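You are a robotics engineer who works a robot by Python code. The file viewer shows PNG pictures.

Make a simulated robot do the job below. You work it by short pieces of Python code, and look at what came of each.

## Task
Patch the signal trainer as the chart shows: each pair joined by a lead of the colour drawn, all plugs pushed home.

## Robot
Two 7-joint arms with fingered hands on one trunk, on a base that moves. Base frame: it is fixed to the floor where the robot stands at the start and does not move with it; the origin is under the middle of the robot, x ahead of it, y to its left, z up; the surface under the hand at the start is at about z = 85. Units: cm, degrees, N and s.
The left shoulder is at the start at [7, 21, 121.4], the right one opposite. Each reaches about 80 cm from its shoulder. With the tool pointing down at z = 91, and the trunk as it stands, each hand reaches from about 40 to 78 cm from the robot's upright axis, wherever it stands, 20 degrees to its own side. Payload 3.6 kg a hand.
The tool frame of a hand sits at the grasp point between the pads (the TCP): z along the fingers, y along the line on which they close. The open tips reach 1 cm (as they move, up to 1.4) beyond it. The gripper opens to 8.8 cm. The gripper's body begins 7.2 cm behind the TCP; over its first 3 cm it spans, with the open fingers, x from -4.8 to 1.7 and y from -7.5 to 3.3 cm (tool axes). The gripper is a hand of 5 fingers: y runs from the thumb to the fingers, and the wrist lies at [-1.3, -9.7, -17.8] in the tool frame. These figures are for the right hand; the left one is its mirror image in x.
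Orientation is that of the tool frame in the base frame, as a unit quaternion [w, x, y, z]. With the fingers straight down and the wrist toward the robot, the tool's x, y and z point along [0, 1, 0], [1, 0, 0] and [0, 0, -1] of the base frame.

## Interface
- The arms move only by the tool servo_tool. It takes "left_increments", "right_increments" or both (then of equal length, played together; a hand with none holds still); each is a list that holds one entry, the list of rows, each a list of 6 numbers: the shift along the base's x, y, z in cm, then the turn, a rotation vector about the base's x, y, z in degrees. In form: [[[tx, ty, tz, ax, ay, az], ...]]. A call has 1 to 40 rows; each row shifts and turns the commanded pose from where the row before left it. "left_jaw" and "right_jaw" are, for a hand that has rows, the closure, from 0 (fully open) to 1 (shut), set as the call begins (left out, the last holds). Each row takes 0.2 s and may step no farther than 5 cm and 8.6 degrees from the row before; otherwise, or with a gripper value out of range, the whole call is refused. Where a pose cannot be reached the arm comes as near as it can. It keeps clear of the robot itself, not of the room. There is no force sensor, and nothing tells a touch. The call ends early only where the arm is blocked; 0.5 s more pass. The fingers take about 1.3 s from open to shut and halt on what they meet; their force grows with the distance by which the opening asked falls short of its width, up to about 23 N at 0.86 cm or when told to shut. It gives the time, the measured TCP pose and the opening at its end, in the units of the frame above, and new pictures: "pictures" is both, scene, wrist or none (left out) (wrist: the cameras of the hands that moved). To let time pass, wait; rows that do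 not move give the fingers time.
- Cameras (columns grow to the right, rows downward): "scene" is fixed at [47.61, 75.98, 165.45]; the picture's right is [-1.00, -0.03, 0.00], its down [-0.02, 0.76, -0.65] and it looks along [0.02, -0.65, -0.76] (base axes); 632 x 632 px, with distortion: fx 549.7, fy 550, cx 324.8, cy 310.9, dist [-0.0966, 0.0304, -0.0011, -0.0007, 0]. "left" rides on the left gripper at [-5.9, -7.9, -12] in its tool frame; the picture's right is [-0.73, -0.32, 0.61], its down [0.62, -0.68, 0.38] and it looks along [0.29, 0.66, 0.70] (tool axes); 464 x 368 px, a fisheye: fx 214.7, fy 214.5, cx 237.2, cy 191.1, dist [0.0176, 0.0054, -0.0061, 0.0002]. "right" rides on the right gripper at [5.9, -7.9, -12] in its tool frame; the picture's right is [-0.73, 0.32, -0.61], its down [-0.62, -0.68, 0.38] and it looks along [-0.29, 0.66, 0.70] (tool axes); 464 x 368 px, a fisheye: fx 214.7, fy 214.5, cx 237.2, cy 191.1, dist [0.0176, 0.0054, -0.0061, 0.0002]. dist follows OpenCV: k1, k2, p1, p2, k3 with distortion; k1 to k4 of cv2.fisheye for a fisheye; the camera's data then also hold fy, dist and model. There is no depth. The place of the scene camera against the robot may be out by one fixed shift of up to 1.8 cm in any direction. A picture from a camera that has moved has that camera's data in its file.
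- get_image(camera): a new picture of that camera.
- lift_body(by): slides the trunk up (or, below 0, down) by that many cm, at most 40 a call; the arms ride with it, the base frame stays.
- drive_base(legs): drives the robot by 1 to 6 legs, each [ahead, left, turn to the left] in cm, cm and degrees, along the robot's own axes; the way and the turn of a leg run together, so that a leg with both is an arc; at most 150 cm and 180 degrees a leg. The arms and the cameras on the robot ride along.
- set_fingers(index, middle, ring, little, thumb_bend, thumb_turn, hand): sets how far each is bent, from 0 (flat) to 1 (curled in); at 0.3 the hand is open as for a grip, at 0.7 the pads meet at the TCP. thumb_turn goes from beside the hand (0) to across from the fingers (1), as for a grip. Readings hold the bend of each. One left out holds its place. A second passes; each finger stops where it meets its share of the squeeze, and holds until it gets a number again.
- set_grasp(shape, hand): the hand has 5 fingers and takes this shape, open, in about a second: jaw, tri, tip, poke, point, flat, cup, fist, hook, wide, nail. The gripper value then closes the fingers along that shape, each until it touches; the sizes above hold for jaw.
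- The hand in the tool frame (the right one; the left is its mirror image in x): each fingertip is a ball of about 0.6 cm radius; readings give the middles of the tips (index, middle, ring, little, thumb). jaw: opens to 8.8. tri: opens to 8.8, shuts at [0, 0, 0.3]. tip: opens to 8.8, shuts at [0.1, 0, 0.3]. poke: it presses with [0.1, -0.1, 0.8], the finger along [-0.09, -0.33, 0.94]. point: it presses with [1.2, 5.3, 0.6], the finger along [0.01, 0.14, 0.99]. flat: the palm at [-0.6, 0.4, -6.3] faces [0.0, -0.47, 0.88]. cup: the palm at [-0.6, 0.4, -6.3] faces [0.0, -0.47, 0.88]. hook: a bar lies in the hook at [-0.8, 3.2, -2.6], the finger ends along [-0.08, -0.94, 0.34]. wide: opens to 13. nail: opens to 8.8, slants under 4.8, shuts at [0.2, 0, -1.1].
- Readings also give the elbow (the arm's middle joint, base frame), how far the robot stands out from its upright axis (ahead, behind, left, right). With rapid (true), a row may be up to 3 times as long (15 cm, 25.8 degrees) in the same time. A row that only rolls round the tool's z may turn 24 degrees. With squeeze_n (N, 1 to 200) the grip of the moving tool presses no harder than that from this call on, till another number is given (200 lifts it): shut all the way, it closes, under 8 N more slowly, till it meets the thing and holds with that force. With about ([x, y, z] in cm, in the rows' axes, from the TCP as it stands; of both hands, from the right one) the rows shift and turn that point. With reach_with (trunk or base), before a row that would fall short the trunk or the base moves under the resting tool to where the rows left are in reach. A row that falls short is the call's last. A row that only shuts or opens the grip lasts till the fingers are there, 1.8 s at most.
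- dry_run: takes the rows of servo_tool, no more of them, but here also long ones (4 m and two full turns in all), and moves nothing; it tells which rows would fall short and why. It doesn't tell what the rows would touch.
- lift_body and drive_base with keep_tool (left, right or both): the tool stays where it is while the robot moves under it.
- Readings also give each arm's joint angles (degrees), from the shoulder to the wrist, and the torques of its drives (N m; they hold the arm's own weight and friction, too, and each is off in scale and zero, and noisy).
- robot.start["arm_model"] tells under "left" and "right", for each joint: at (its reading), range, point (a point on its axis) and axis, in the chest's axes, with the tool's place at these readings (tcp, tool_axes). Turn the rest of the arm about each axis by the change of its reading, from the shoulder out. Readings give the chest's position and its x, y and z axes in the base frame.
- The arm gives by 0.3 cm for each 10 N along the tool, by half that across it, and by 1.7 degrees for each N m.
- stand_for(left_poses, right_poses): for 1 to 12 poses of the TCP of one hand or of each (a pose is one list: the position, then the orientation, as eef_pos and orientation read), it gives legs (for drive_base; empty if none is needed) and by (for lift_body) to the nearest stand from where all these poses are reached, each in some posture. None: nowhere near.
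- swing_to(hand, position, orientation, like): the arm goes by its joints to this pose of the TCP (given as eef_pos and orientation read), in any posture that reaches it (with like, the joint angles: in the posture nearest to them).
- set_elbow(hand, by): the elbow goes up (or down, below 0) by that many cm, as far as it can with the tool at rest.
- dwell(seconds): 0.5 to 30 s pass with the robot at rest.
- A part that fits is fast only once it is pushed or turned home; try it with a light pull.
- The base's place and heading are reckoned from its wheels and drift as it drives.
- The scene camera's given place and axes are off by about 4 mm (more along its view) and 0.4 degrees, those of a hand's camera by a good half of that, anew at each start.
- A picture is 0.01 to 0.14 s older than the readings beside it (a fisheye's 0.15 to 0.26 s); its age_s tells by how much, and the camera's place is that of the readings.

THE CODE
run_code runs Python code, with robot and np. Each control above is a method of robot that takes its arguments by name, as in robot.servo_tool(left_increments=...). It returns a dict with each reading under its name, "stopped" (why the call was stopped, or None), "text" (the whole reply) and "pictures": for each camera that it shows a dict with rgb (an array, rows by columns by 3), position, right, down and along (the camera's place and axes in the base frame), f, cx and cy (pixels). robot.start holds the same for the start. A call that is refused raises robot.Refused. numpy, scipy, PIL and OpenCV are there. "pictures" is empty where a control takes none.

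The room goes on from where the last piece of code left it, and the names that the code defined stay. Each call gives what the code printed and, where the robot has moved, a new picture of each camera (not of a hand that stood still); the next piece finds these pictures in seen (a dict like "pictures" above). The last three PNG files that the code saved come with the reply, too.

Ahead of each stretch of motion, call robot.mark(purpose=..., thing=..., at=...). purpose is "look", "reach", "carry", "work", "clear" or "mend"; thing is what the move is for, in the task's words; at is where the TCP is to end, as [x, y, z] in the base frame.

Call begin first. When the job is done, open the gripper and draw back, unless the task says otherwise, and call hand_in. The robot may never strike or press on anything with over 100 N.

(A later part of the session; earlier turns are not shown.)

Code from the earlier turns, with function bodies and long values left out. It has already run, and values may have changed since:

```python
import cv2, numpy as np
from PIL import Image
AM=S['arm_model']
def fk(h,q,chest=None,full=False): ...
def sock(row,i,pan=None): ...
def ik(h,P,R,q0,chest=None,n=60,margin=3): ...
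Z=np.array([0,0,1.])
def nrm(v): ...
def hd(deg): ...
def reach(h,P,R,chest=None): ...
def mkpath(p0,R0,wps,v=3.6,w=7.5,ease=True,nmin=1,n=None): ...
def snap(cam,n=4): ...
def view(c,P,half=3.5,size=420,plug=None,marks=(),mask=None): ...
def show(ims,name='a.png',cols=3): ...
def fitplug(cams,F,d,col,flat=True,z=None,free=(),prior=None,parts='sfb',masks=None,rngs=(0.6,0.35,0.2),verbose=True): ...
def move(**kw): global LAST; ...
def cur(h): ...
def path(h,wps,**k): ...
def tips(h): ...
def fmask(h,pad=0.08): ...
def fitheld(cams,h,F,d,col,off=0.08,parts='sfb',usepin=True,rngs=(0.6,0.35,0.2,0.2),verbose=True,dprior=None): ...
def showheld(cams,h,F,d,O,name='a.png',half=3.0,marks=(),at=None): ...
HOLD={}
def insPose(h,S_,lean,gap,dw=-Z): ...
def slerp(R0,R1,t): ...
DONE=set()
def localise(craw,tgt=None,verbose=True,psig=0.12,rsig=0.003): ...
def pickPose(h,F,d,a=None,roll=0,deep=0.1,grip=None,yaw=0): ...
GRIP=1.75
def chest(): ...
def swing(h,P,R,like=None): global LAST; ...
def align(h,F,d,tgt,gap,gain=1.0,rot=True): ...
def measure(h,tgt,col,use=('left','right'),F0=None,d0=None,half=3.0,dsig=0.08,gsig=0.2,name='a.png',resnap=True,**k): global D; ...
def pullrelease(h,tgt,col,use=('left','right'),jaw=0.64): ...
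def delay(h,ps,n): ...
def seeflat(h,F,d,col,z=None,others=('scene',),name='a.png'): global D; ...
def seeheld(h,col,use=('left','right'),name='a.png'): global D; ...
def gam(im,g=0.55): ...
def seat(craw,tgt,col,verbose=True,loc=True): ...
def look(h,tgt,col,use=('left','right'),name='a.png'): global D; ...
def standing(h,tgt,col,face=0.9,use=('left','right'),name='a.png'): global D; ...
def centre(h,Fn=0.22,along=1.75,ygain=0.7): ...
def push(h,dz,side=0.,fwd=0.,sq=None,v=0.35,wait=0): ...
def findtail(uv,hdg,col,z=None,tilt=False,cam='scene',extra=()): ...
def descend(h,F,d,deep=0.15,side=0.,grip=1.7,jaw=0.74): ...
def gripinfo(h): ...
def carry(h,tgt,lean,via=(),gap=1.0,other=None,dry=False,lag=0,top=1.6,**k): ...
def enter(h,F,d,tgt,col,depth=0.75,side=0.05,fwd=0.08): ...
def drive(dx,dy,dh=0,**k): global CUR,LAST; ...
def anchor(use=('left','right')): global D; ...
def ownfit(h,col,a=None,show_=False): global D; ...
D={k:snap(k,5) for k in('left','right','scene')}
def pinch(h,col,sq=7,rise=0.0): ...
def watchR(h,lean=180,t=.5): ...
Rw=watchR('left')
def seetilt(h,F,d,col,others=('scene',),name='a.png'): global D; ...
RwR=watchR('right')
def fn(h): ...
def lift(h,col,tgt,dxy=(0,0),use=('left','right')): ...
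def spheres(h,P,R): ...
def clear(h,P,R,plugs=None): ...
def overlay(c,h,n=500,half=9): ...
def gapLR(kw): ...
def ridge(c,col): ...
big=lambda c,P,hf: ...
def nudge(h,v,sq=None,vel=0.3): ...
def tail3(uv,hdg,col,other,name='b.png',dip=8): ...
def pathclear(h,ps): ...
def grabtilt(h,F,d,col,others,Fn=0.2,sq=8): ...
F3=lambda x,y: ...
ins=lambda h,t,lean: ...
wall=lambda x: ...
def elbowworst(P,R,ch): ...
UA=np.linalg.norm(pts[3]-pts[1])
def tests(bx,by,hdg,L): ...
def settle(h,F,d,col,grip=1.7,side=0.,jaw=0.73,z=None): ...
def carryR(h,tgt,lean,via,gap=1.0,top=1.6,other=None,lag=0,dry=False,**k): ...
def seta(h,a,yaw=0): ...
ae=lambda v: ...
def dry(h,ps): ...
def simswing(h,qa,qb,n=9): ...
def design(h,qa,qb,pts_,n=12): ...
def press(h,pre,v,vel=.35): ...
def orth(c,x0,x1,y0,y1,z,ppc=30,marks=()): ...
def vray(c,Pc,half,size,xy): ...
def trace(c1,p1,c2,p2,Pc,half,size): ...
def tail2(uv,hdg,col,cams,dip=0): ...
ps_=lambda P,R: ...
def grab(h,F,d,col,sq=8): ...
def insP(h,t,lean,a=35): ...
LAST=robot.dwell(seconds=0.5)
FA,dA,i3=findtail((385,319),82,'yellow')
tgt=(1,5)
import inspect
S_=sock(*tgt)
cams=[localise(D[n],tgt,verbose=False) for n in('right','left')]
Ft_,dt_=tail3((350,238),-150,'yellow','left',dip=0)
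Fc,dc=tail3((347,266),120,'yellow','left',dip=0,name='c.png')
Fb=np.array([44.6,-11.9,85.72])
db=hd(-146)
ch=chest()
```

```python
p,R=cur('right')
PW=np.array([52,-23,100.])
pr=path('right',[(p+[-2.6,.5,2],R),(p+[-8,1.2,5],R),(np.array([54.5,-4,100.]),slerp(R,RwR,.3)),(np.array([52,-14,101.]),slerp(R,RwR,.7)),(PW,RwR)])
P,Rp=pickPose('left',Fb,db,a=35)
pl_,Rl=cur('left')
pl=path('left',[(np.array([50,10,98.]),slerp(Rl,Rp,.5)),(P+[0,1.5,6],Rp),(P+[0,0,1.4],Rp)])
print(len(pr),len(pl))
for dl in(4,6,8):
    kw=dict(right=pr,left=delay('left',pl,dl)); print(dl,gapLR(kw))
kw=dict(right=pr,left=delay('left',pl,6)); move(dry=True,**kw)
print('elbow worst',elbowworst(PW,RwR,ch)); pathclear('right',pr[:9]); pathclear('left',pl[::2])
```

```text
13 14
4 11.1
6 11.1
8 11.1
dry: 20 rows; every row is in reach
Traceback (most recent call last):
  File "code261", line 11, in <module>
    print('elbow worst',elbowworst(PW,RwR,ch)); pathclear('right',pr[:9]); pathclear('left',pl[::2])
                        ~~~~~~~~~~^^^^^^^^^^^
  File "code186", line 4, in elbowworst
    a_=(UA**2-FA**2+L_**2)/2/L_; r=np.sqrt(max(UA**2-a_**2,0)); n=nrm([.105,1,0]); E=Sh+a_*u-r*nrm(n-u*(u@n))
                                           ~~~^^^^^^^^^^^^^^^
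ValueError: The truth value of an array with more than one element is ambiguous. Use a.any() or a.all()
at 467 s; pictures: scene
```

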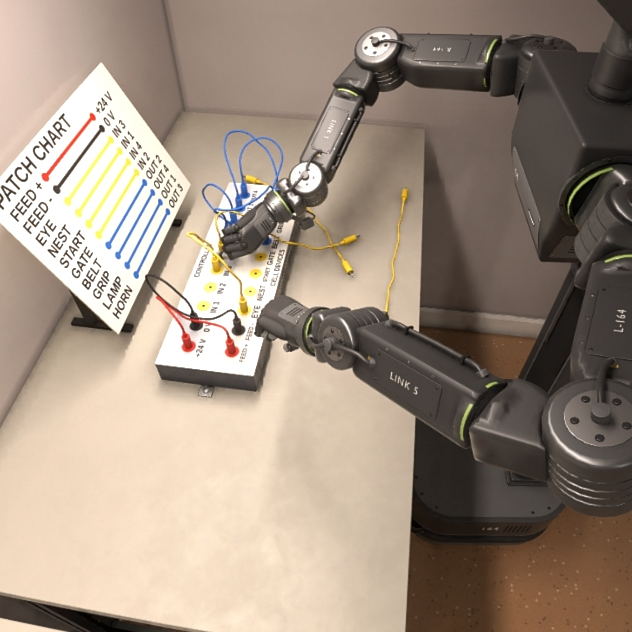

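```python
print(UA,FA)
_,_,pts,_=fk('right',np.array(LAST['right_joint angles']),ch,True); print(pts)
UA_=np.linalg.norm(pts[3]-pts[1]); FA_=np.linalg.norm(pts[5]-pts[3]); print(UA_,FA_)
if np.ndim(FA): FA=FA_
if np.ndim(UA): UA=UA_
print('elbow worst',elbowworst(PW,RwR,ch)); pathclear('right',pr[:9]); pathclear('left',pl[::2])
```

```text
30.8113296084711 [39.44 12.01 85.72]
[[ 12.92  -9.55 121.36]
 [ 12.91 -16.34 121.36]
 [ 20.67 -21.15 120.28]
 [ 39.99 -30.13 116.34]
 [ 46.09 -24.29 111.46]
 [ 53.77  -8.75 101.89]
 [ 58.13  -6.09  99.82]]
30.809696522468986 29.262465639745788
elbow worst 2.436264884281668
[69.2 -1.7 93.1] panel 2.32 tI | table 6.72 cam tips 7.29 7.29 | plug 0.82 mT-(0, 6)
[66.6 -1.2 94.9] panel 4.09 tI | table 8.49 cam tips 9.06 9.06 | plug 1.63 iT-(0, 6)
[63.6 -0.8 96.6] panel 5.78 tI | table 9.00 tI tips 10.75 10.75 | plug 2.85 iT-(0, 6)
[60.4 -1.  98. ] panel 7.07 tT | table 9.00 tI tips 12.20 12.04 | plug 4.20 tT-(0, 6)
[56.9 -2.3 99.2] panel 8.29 tT | table 9.00 tI tips 13.52 13.12 | plug 6.83 tT-(0, 6)
[ 54.5  -4.  100. ] panel 9.56 tT | table 9.00 tI tips 14.40 13.78 | plug 9.06 tT-(0, 6)
[ 53.4  -6.2 100.4] panel 10.25 tT | table 9.00 tI tips 14.91 14.11 | plug 9.70 tI-(0, 6)
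[ 52.6  -9.1 100.8] panel 10.78 tT | table 9.00 tI tips 15.31 14.35 | plug 10.41 tI-(0, 7)
[ 52.1 -12.3 101. ] panel 11.01 tT | table 9.00 tI tips 15.56 14.47 | plug 10.57 tI-(0, 7)
[56.2 23.6 99. ] panel 9.30 tI | table 9.00 tI tips 13.61 12.40 | plug 8.72 tI-(0, 0)
[53.1 17.9 98.7] panel 10.11 tI | table 9.00 tI tips 13.20 12.27 | plug 10.83 tI-(0, 1)
[50.5 11.8 98.2] panel 10.81 tI | table 9.00 tI tips 12.52 11.87 | plug 11.50 pL-(0, 2)
[48.8  5.1 97.3] panel 10.68 pL | table 9.00 tI tips 11.55 11.12 | plug 12.79 mL-(0, 2)
[47.2 -2.2 95.6] panel 9.25 pL | table 9.00 tI tips 9.76 9.52 | plug 10.79 mL-(0, 6)
[46.3 -8.1 93. ] panel 6.85 mL | table 7.84 pR tips 7.07 7.01 | plug 8.64 mL-(0, 6)
[ 46.2 -10.6  88.7] panel 4.07 mL | table 3.36 pR tips 2.71 2.71 | plug 7.91 mL-(0, 7)
at 467 s; pictures: none, as the robot has not moved
```

```python
PW=np.array([52,-21,100.5])
pr=path('right',[(p+[-2.6,.5,2],R),(p+[-8,1.2,5],R),(np.array([54.5,-4,100.]),slerp(R,RwR,.3)),(np.array([52,-13,101.]),slerp(R,RwR,.7)),(PW,RwR)])
kw=dict(right=pr,left=delay('left',pl,4)); print(gapLR(kw),elbowworst(PW,RwR,ch))
if move(dry=True,**kw):
    robot.mark(purpose="reach",thing="free plug of the yellow lead in IN 4",at=(P+[0,0,1.4]).tolist())
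    move(**kw,left_jaw=.68)
    F,d=tail2((350,238),-146,'yellow',[localise(snap(k,4),verbose=False) for k in('left','right')])[:2] if False else seetilt('left',Fb,db,'yellow',('right',))
```

```text
9.6 2.6538051022983904
dry: 18 rows; every row is in reach
left n 18 at [ 46.28 -10.79  87.18] err [ 0.04  0.07 -0.05] [ 0.11 -0.1  -0.07] open 2.74 elbow [41.55, 29.6, 111.39] stopped None
right n 18 at [ 52.01 -20.79 100.47] err [ 0.01  0.21 -0.03] [-0.05 -0.01  0.15] open 2.9 elbow [16.46, -46.76, 121.64] stopped None
  F [ 44.76 -11.65  85.71] d [-0.819, -0.572, -0.043] hdg -145.0 dip -2.5 pin z 85.65 offs [[-0.08, -0.08, 0.06], [0.08, 0.08, -0.06]]
  ownshift [-0.15  0.09  0.13] yaw off 1.0 a 37.3
at 472 s; pictures: scene, right, left, a.png
```

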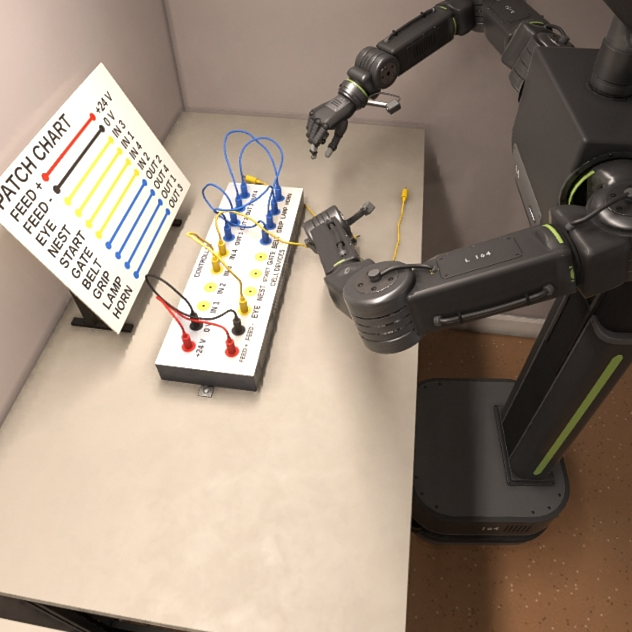

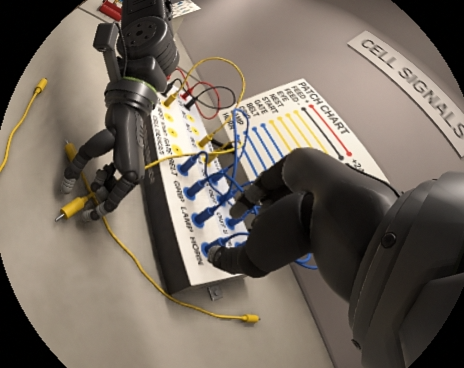

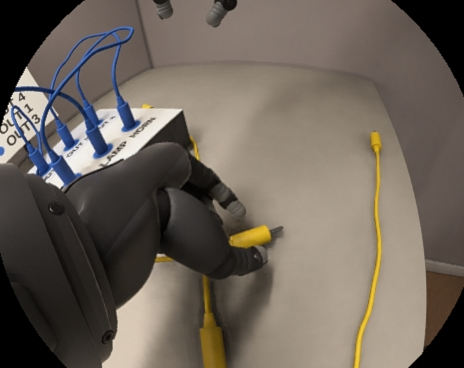

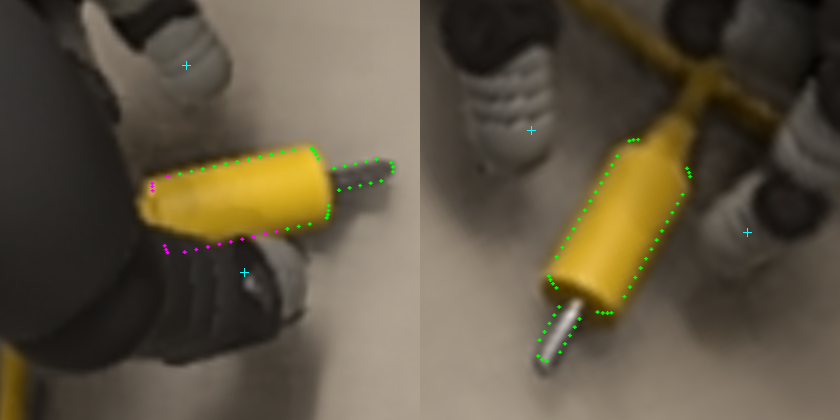

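```python
F,d=seeflat('left',F,d,'yellow',others=('right',),name='b.png'); print(F,d)
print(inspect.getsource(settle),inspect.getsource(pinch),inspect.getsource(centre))
```

```text
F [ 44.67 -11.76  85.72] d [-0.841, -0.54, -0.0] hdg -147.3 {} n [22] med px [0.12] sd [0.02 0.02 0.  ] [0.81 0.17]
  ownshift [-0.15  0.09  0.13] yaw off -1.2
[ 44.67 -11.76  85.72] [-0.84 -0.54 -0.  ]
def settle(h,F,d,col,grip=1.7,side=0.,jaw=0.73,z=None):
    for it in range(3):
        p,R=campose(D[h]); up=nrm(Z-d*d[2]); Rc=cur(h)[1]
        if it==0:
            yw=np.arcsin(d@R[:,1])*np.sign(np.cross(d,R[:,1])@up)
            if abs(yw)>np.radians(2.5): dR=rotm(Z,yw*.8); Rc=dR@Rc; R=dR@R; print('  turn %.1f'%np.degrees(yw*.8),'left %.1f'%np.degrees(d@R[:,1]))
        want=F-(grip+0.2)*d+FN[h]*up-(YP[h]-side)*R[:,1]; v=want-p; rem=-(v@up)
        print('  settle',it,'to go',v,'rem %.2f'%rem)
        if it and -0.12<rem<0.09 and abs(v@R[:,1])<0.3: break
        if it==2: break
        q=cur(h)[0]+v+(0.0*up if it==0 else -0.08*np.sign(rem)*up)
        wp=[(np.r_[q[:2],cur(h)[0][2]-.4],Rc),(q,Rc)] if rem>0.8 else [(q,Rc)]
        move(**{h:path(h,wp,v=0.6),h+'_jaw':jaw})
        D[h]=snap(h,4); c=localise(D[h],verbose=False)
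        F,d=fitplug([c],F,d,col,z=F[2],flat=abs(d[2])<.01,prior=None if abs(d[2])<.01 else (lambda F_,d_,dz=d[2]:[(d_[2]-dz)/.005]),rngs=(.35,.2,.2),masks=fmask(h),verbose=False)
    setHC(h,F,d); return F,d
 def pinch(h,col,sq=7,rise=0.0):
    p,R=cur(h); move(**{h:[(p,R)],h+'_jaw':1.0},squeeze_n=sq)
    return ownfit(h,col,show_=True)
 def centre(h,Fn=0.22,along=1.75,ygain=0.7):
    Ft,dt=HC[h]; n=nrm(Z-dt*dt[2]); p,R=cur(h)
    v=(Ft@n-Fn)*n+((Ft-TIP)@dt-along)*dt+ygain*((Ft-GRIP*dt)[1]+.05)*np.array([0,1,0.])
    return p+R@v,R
at 472 s; pictures: b.png
```

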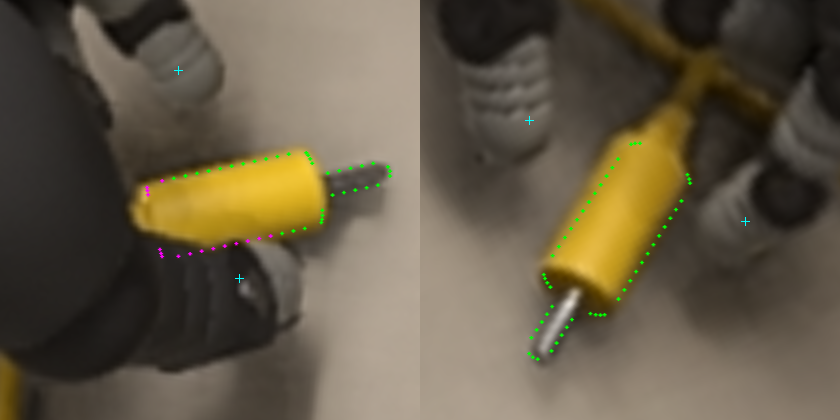

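```python
cams=[localise(D[k],verbose=False) for k in('left','right')]
F,d,O=fitheld(cams,'left',F+[0,0,.05],nrm(d-Z*.07),'yellow',off=0.06,rngs=(.3,.2,.2),dprior=(nrm(d-Z*.07),0.06),verbose=False)
print(F,d,np.degrees(np.arcsin(d[2])),O)
showheld(cams,'left',F,d,O,'b.png',half=3.5,marks=tips('left'),at=F-GRIP*d)
F,d=seetilt('left',F,d,'yellow',('right',),name='c.png')
```

```text
[ 44.73 -11.69  85.81] [-0.82 -0.57 -0.05] -3.022748929825747 [[-0.04 -0.01  0.  ]
 [ 0.04  0.01 -0.  ]]
  F [ 44.77 -11.63  85.73] d [-0.82, -0.57, -0.039] hdg -145.2 dip -2.2 pin z 85.68 offs [[-0.09, -0.08, 0.06], [0.09, 0.08, -0.06]]
  ownshift [-0.15  0.09  0.13] yaw off 0.9 a 37.1
at 472 s; pictures: b.png, c.png
```

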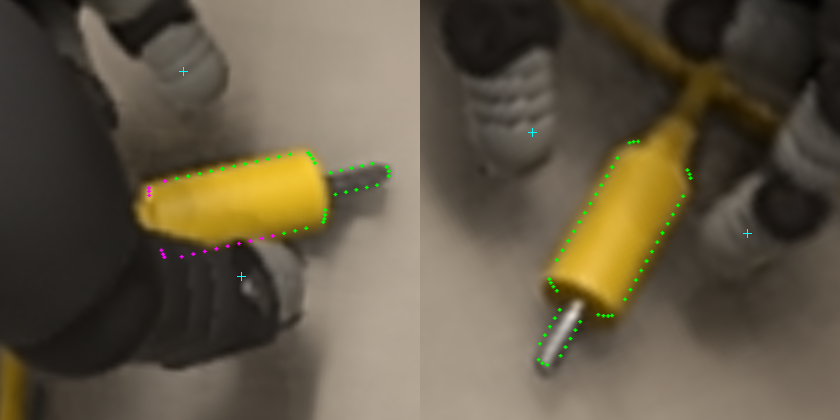

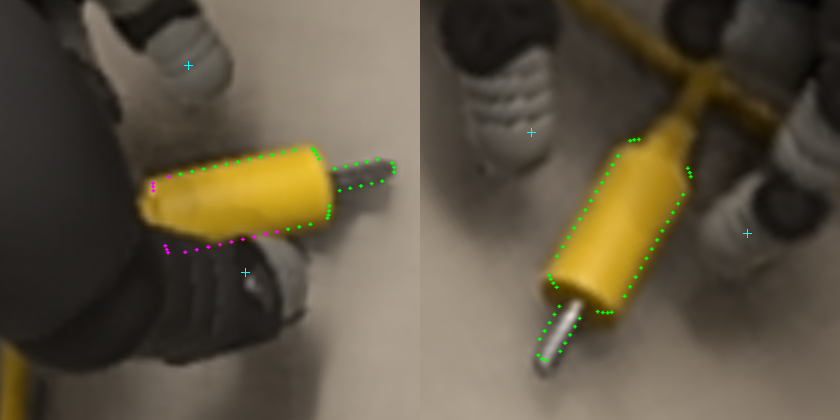

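```python
c=localise(D['left'],verbose=False)
F,d=fitplug([c],np.r_[F[:2],85.75],d,'yellow',z=85.75,flat=False,prior=lambda F_,d_:[(d_[2]+.04)/.005,(F_[2]-85.75)/.01],rngs=(.35,.2,.2),masks=fmask('left'))
robot.mark(purpose="reach",thing="free plug of the yellow lead in IN 4",at=(F-1.9*d).tolist())
F,d=grab('left',F,d,'yellow')
```

```text
F [ 44.68 -11.73  85.75] d [-0.827, -0.561, -0.04] hdg -145.8 {} n [22] med px [0.17] sd [0.02 0.02 0.  ] [0.86 0.29]
  settle 0 to go [ 0.1   0.05 -1.14] rem 1.15
left n 4 at [ 46.19 -10.57  86.1 ] err [-0.15  0.25  0.01] [ 0.11 -0.1  -0.07] open 2.44 elbow [41.61, 29.61, 110.48] stopped None
  settle 1 to go [-0.08 -0.05  0.06] rem -0.06
  grip: tips [[0.06, 1.82, 0.3], [0.03, -1.91, 0.18]] along 1.88 F.n 0.28 a 37.1 yaw 2.0 opening 2.44
[85.82 85.94]
left n 1 at [ 46.2  -10.58  86.09] err [-0.14  0.24  0.  ] [ 0.11 -0.1  -0.07] open 1.07 elbow [41.61, 29.61, 110.48] stopped None
  grip: tips [[-0.06, 0.98, 0.31], [0.01, -1.09, 0.2]] along 1.86 F.n 0.25 a 37.2 yaw -4.0 opening 1.07
at 475 s; pictures: scene, left, a.png
```

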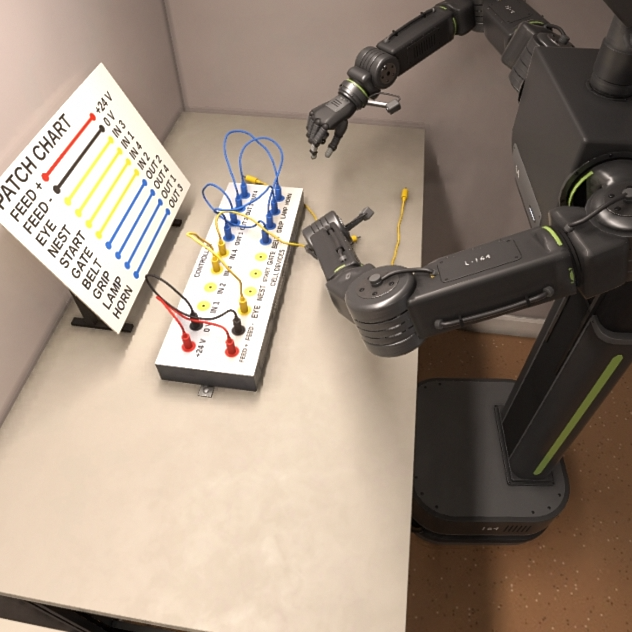

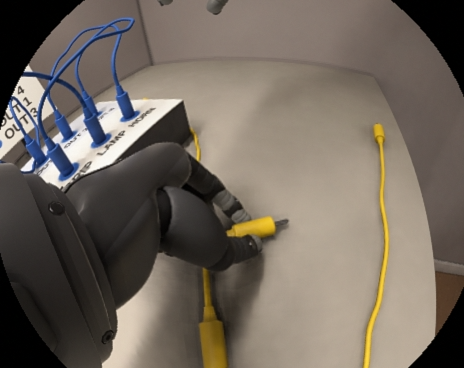

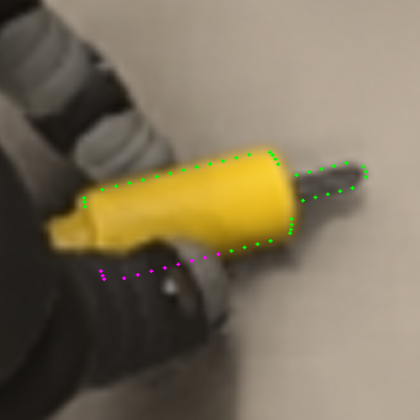

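```python
tgt=(0,4)
F,d=lift('left','yellow',tgt,dxy=(1.5,1.5))
print(HOLD['left'])
```

```text
left n 7 at [47.84 -9.13 90.55] err [ 0.    0.19 -0.04] [ 0.35 -0.14 -0.12] open 0.98 elbow [41.99, 31.34, 113.69] stopped None
  F [ 46.03 -10.23  90.35] cam-tool [-1.52 -0.02  1.44] [-0.772, -0.028, 0.636]
  grip: tips [[-0.06, 0.98, 0.31], [0.01, -1.09, 0.2]] along 1.90 F.n 0.15 a 39.5 yaw -1.6 opening 0.98
(array([-1.62, -0.09,  1.37]), array([-0.77, -0.03,  0.64]))
at 477 s; pictures: scene, left, a.png
```

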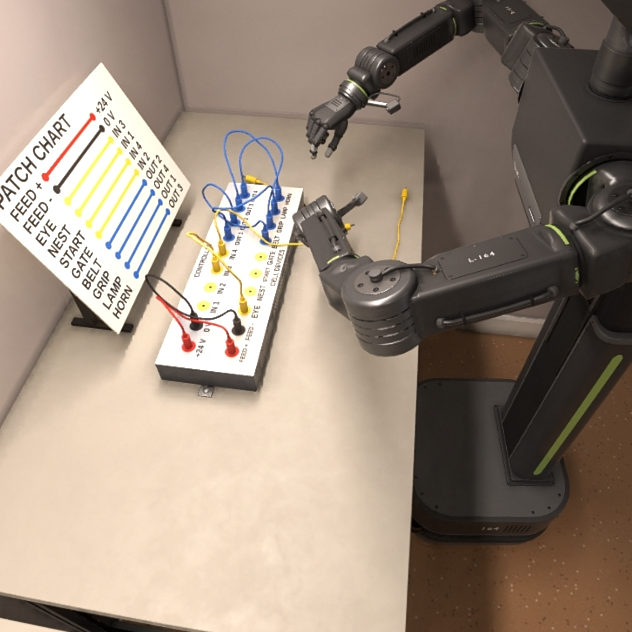

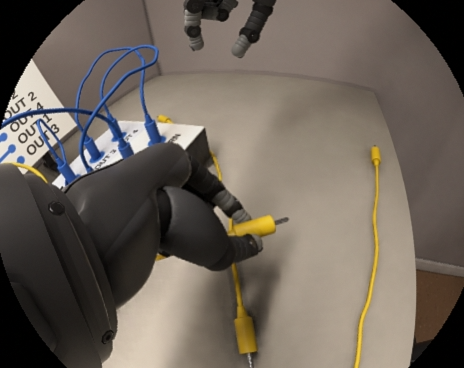

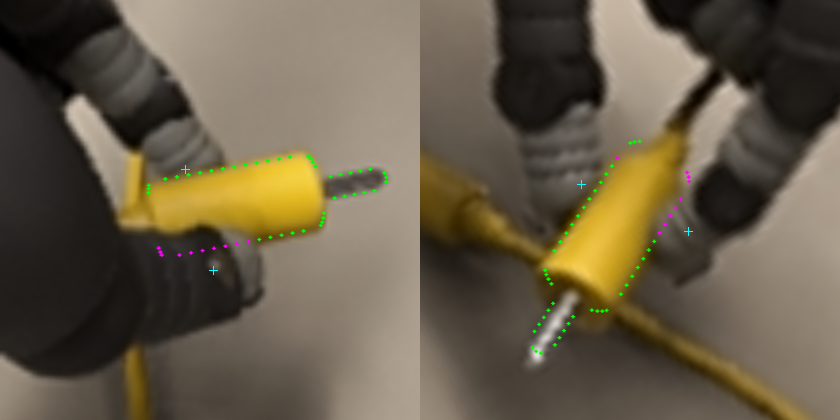

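```python
h='left'; p,R=cur(h); Ph,Rh=insPose(h,sock(*tgt),176,1.0)
ps=path(h,[(np.array([50,-5,96.]),slerp(R,Rh,.3)),(np.array([52,-1,100.]),slerp(R,Rh,.65)),(np.array([56,2.5,101.5]),Rh)])
ps2=mkpath(*ps[-1],[(Ph+[-1,0,4],Rh),(Ph,Rh)])
PW2=np.array([54,-15,98.]); pr=path('right',[(PW2,RwR)],v=1.5)
kw=dict(left=ps,right=delay('right',pr,len(ps)-len(pr))); print(gapLR(kw),len(ps)); print(dry(h,ps+ps2),clear('right',PW2,RwR))
if move(dry=True,**kw):
    robot.mark(purpose="carry",thing="yellow plug to START",at=Ph.tolist()); move(**kw); print(LAST['left_joint angles'])
    S=snap('scene'); Image.fromarray(np.clip(S['rgb'][100:400,130:430],0,255).astype(np.uint8)).resize((1050,1050),Image.LANCZOS).save('a.png')
    Image.fromarray(np.clip(snap('right')['rgb'],0,255).astype(np.uint8)).resize((1160,920),Image.LANCZOS).save('b.png')
```

```text
9.7 14
OK panel 7.47 tT | table 9.00 tI tips 12.65 11.38 | plug 6.67 tI-(0, 8)
dry: 14 rows; every row is in reach
left n 14 at [ 55.87   2.6  101.47] err [-0.13  0.1  -0.03] [0.26 0.13 0.02] open 1.03 elbow [39.68, 40.77, 123.14] stopped None
right n 14 at [ 54.22 -14.75  97.88] err [ 0.22  0.25 -0.12] [0.   0.11 0.06] open 2.9 elbow [23.23, -45.15, 121.18] stopped None
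[95.9, 34.6, -112.0, 123.4, 18.3, -39.4, 20.4]
at 480 s; pictures: scene, right, left, a.png, b.png
```

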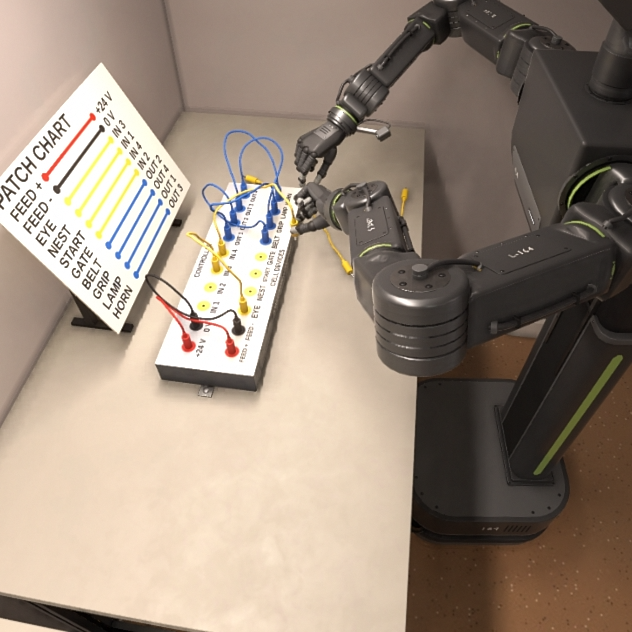

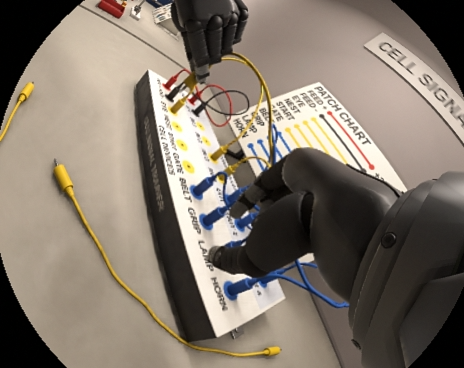

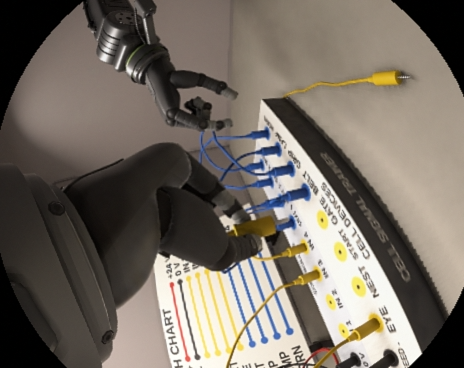

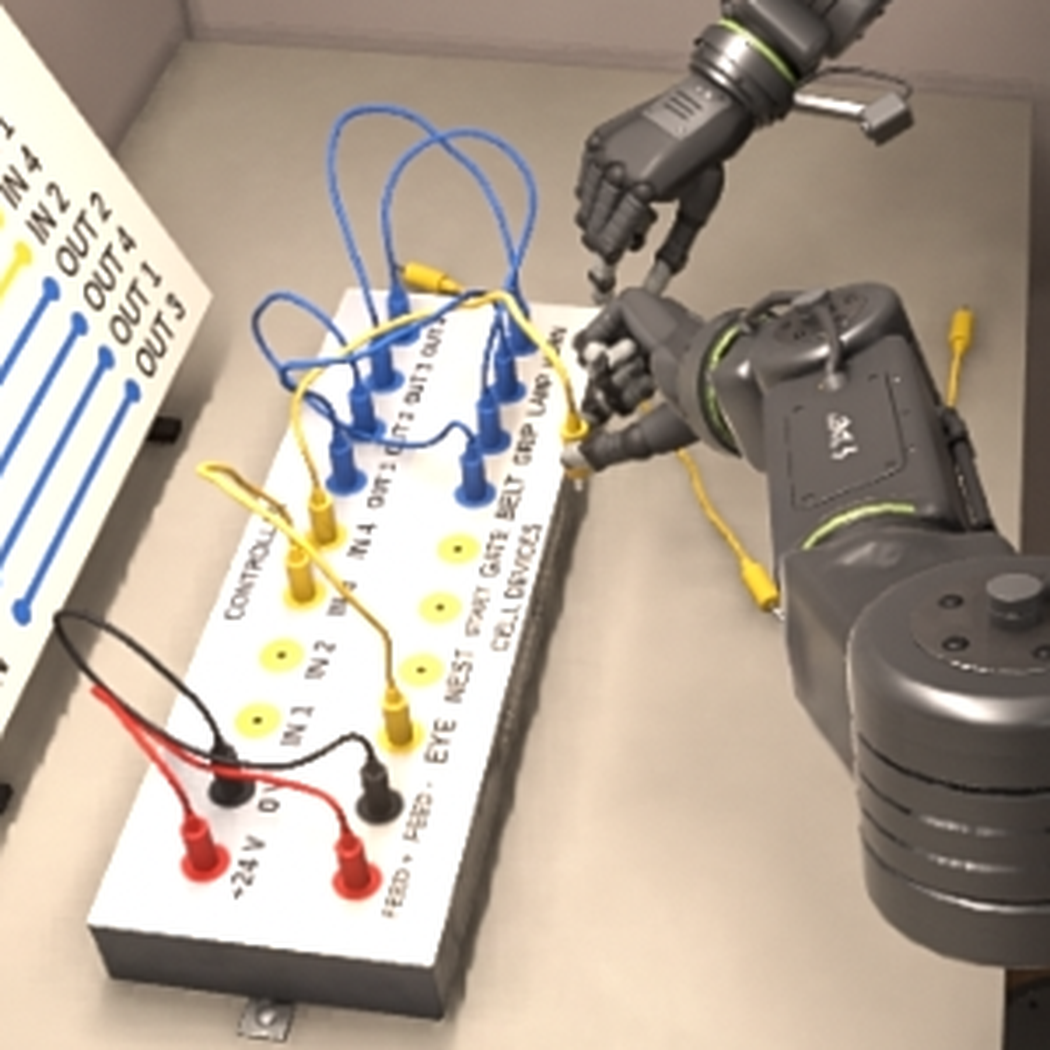

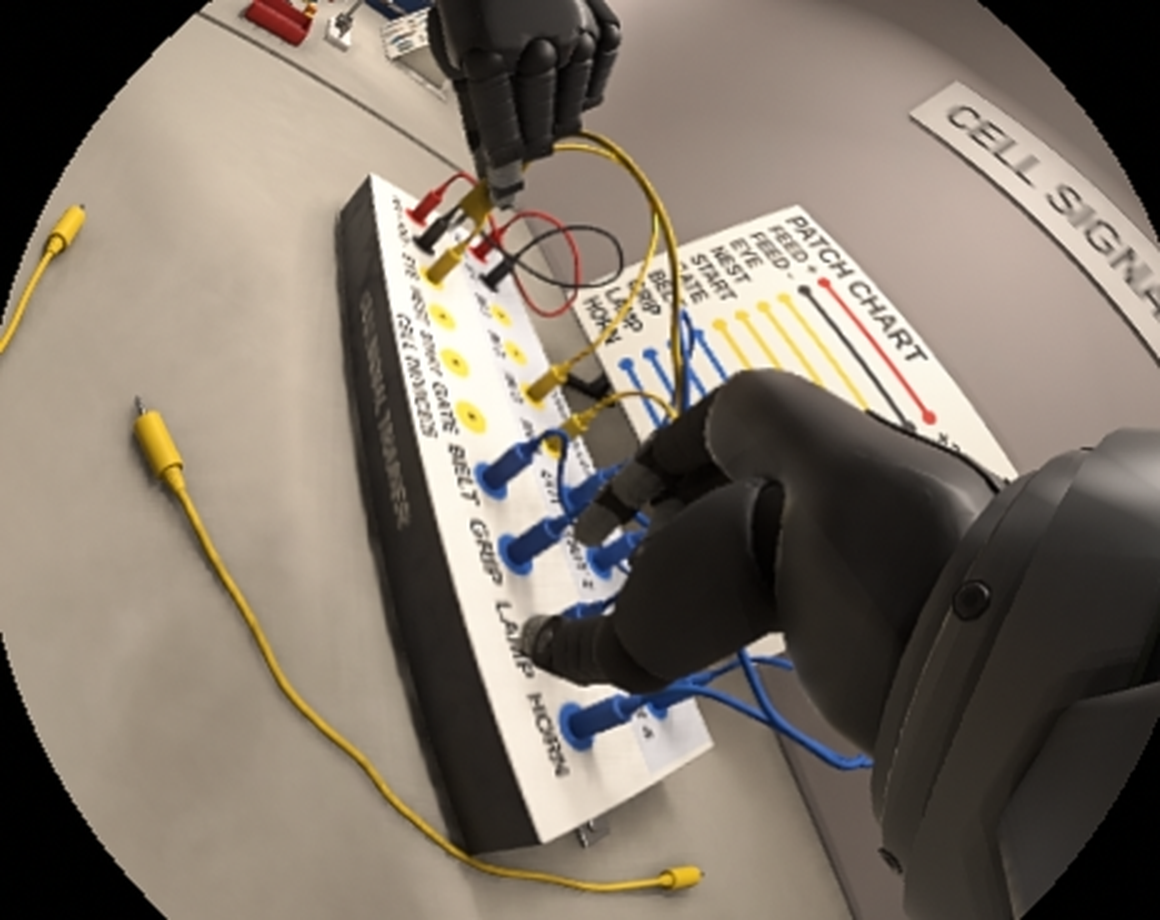

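```python
F,d=seeheld('left','yellow',('left','right'))
Ph,Rh=insPose(h,sock(*tgt),176,1.0)
ps=path(h,[(Ph+[-1.2,0,3.5],Rh),(Ph,Rh)],v=3)
if move(dry=True,left=ps):
    move(left=ps); F,d=measure(h,tgt,'yellow')
```

```text
F [55.87  2.53 99.61] cam-tool [-1.26  0.    1.41] [-0.765, 0.007, 0.644]
  grip: tips [[-0.06, 0.98, 0.31], [-0.11, -1.15, 0.21]] along 1.64 F.n 0.26 a 40.1 yaw 0.4 opening 1.03
dry: 6 rows; every row is in reach
left n 6 at [63.67  3.79 94.34] err [-0.02  0.22  0.  ] [-0.23 -0.02  0.11] open 1.04 elbow [40.5, 38.56, 119.13] stopped None
  own n 20 med 0.11 sd [0.02 0.01 0.02] [0.84 1.09]
    left p0.3:+0.01 p0.5:-0.00 p0.6:-0.01 p0.8:+0.01 p0.9:+0.01 p1.1:+0.00 p1.2:+0.01
    right b-0.7:-0.02 b-0.5:-0.04 b-0.3:+0.02 b-0.1:+0.00 p0.5:+0.01 p0.7:+0.01 p0.8:+0.01 p1.0:+0.00 p1.1:-0.00 p1.3:-0.02
  cam-tool [-1.49 -0.05  1.41] [-0.795, -0.037, 0.605] | TIP-SOCKET [-0.05  0.38  1.26] face 2.66 tilt [-1.83  3.43]
  grip: tips [[-0.06, 0.98, 0.31], [-0.11, -1.15, 0.21]] along 1.81 F.n 0.22 a 37.3 yaw -2.1 opening 1.04
at 482 s; pictures: scene, left, a.png
```

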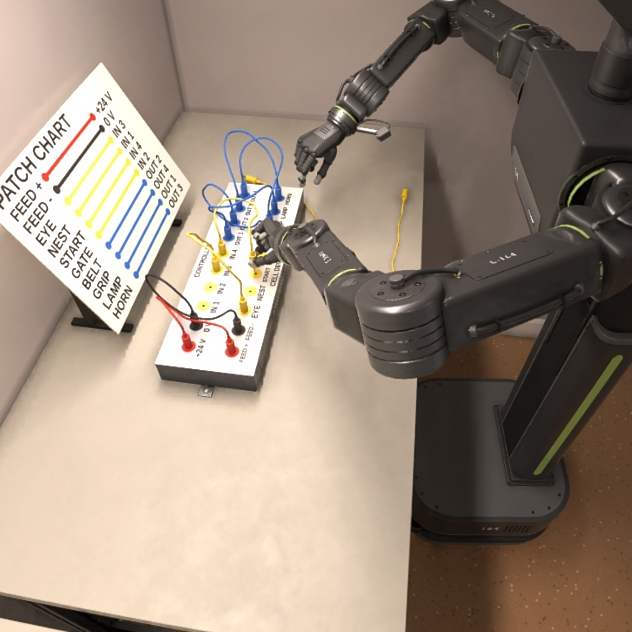

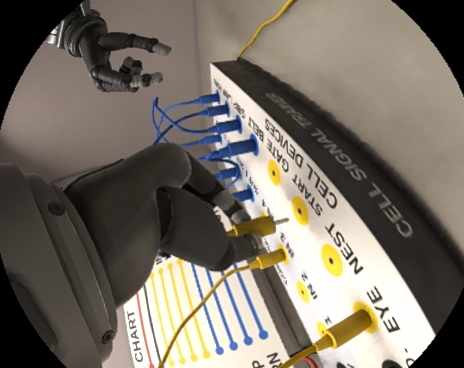

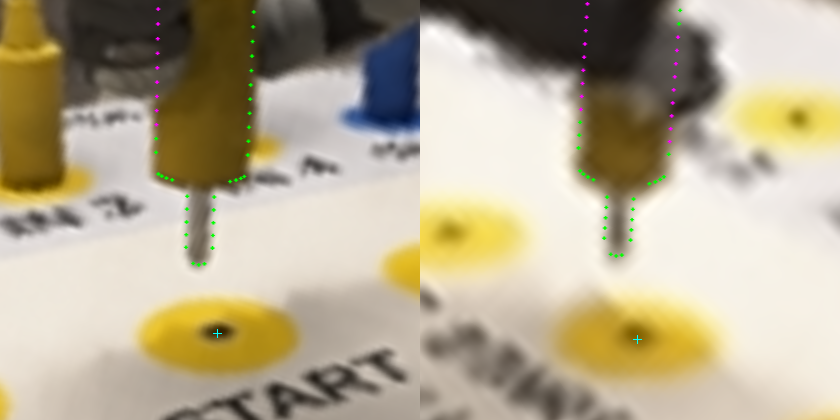

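```python
move(left=path(h,[align(h,F,d,tgt,0.3,.7)],v=.4,w=3))
F,d=measure(h,tgt,'yellow',dsig=.03,gsig=.06)
```

```text
left n 4 at [63.63  3.46 93.41] err [-0.03  0.13  0.03] [-0.03 -0.09  0.09] open 1.04 elbow [40.42, 38.94, 116.61] stopped None
  own n 20 med 0.15 sd [0.01 0.01 0.02] [0.63 0.78]
    left p0.3:-0.00 p0.5:-0.00 p0.6:-0.01 p0.8:+0.00 p0.9:-0.00 p1.1:-0.01 p1.2:+0.00
    right b-0.9:+0.06 b-0.7:+0.02 b-0.5:-0.00 b-0.3:-0.03 b-0.1:+0.01 p0.6:-0.02 p0.7:-0.02 p0.9:-0.01 p1.0:-0.00 p1.2:+0.02
  cam-tool [-1.48 -0.05  1.42] [-0.786, -0.028, 0.618] | TIP-SOCKET [0.07 0.06 0.16] face 1.56 tilt [0.44 0.65]
  grip: tips [[-0.06, 0.98, 0.31], [-0.11, -1.15, 0.21]] along 1.82 F.n 0.20 a 38.2 yaw -1.6 opening 1.04
at 483 s; pictures: scene, left, a.png
```

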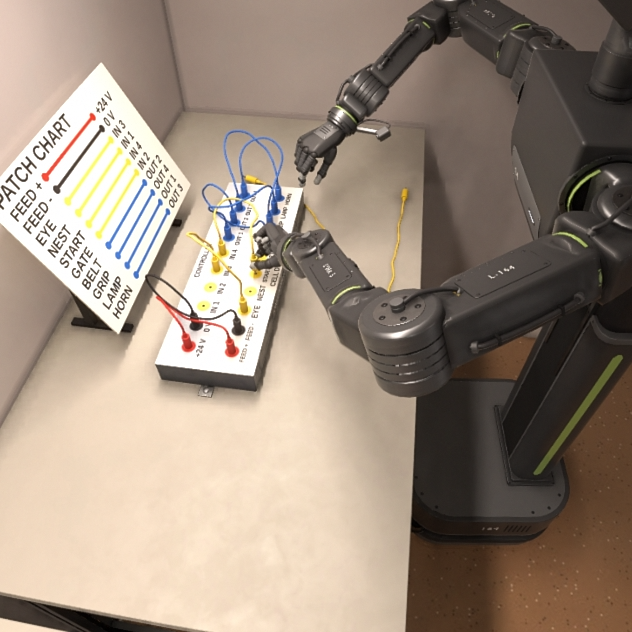

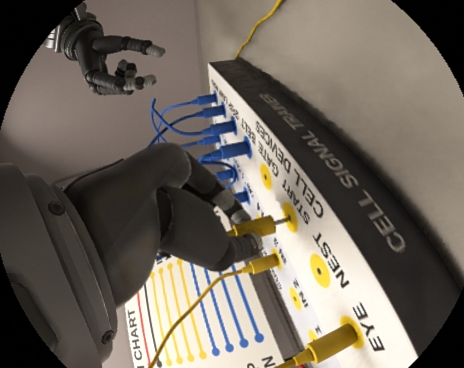

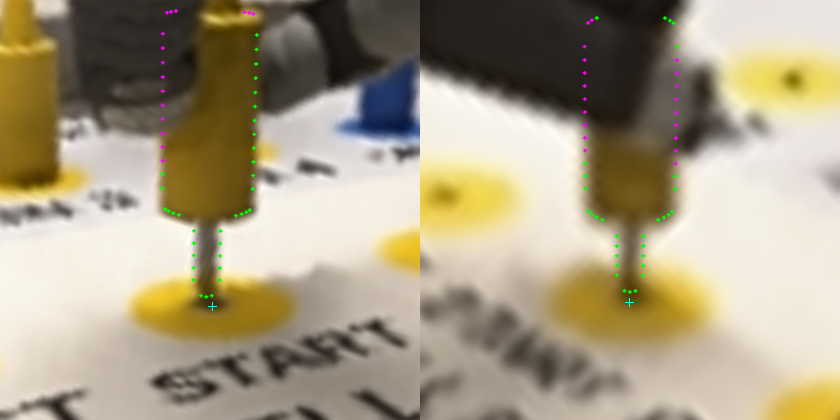

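```python
enter(h,F,d,tgt,'yellow',depth=.8)
```

```text
torques before [9.54, 0.47, 5.79, 0.47] tool [-0.16  0.04  3.6 ]
left n 4 at [63.51  3.38 92.53] err [-0.16  0.07  0.11] [-0.15 -0.44  0.05] open 1.08 elbow [39.96, 39.01, 115.63] stopped None
  gap by top rim [(-0.5, -0.18, 1), (0.5, 0.58, 30)] view hdg -35
  gap by top rim [(-0.5, 1.4, 0), (0.5, 0.5, 2)] view hdg 44
  tips [[-0.06, 0.98, 0.31], [0.01, -1.1, 0.21]] torques [7.48, -0.14, 3.6, 0.23] tips-socket [[-0.14, -1.08, 2.5], [0.0, 1.0, 2.58]] tool [-0.27 -0.08  2.72]
at 484 s; pictures: scene, left, a.png
```

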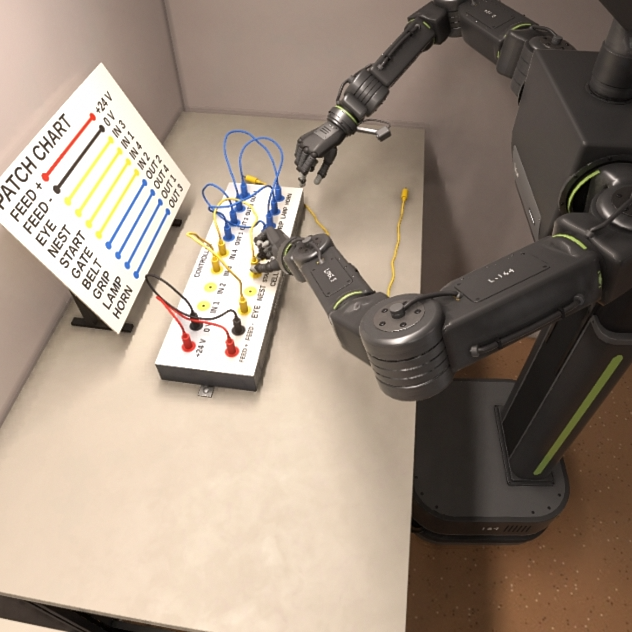

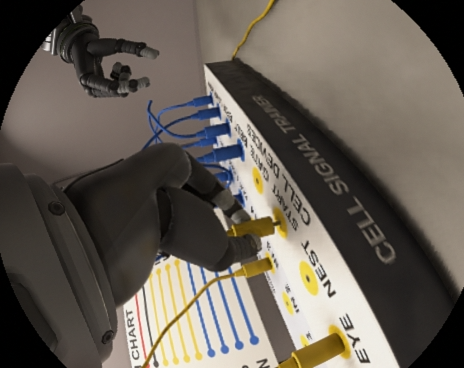

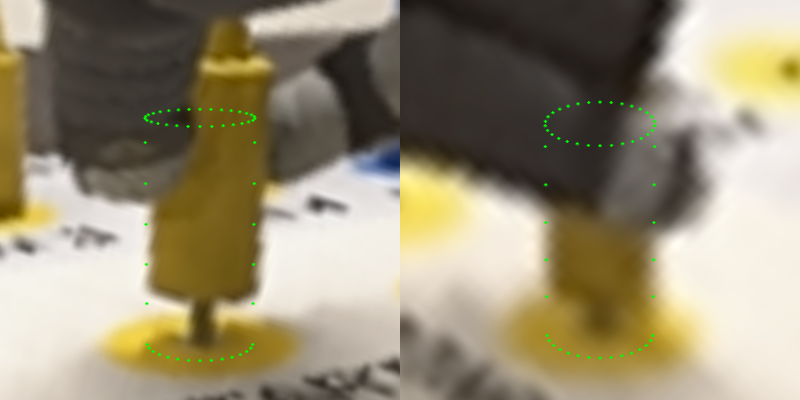

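```python
press(h,(.12,.11,0),(.24,.22,-1.25))
look(h,tgt,'yellow')
```

```text
left n 7 at [63.58  3.51 91.84] err [-0.34 -0.02  0.67] [-0.41 -0.53  0.05] open 0.85 elbow [39.8, 39.13, 114.97] stopped None
  gap by top rim [(-0.5, 0.2, 1), (0.5, 0.3, 32)] view hdg -36
  gap by top rim [(-0.5, 0.88, 0), (0.5, -0.22, 3)] view hdg 43
  tips [[-0.06, 0.98, 0.31], [0.09, -0.92, 0.22]] torques [4.45, 2.56, -0.57, -1.3] tips-socket [[0.03, -0.91, 1.7], [0.21, 0.99, 1.82]] tool [-0.09  0.09  1.91]
at 486 s; pictures: scene, left, a.png
```

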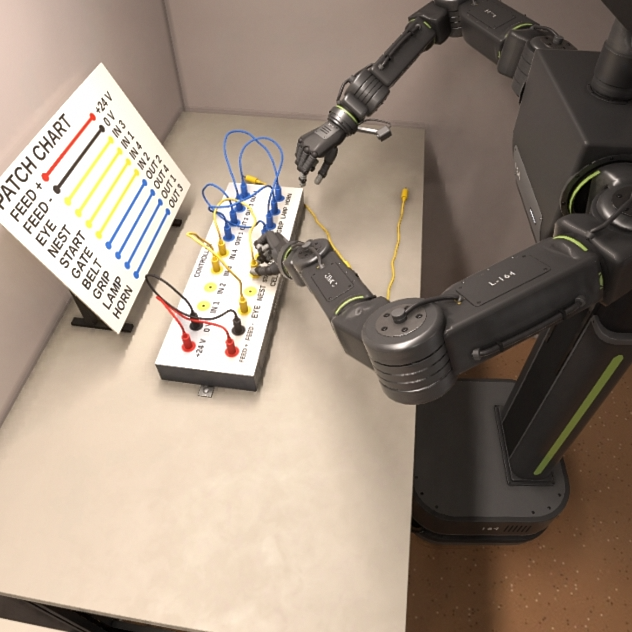

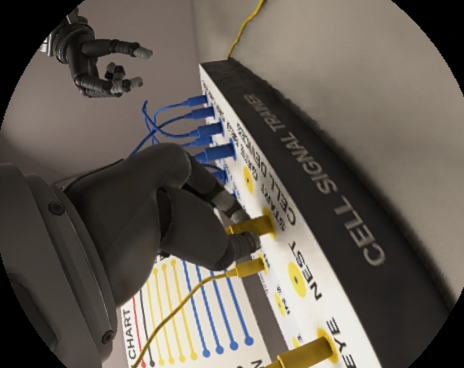

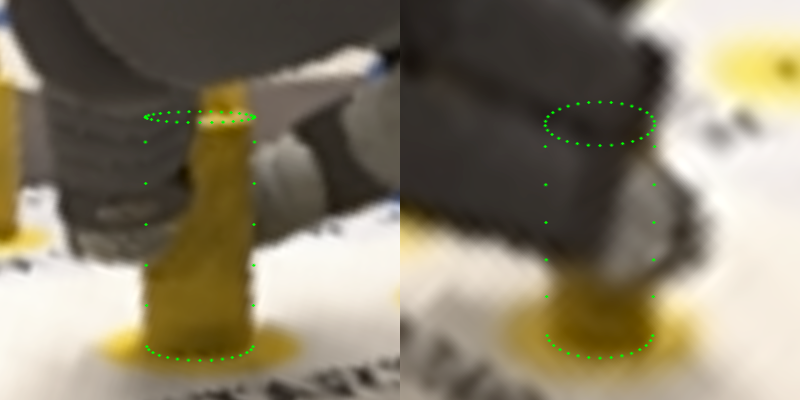

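```python
pullrelease(h,tgt,'yellow',jaw=.68)
```

```text
left n 4 at [63.68  3.62 92.1 ] err [-0.07  0.1  -0.02] [-0.14 -0.08  0.04] open 1.01 elbow [39.67, 38.95, 116.11] stopped None
 pull torques [10.72, 0.62, 6.59, -0.14]
left n 1 at [63.6   3.55 92.26] err [-0.15  0.03  0.14] [-0.24 -0.08 -0.01] open 2.77 elbow [39.67, 38.95, 116.11] stopped None
  gap by top rim [(-0.5, -0.06, 38), (0.5, -0.06, 28)] view hdg -37
  gap by top rim [(-0.5, 0.26, 0), (0.5, 0.26, 0)] view hdg 44
  tips [[0.03, 1.97, 0.4], [-0.02, -2.11, 0.2]] torques [9.48, -0.01, 5.41, 0.89] tips-socket [[0.13, -1.83, 2.09], [0.3, 2.25, 2.08]] tool [-0.03  0.16  2.27]
at 489 s; pictures: scene, left, a.png
```

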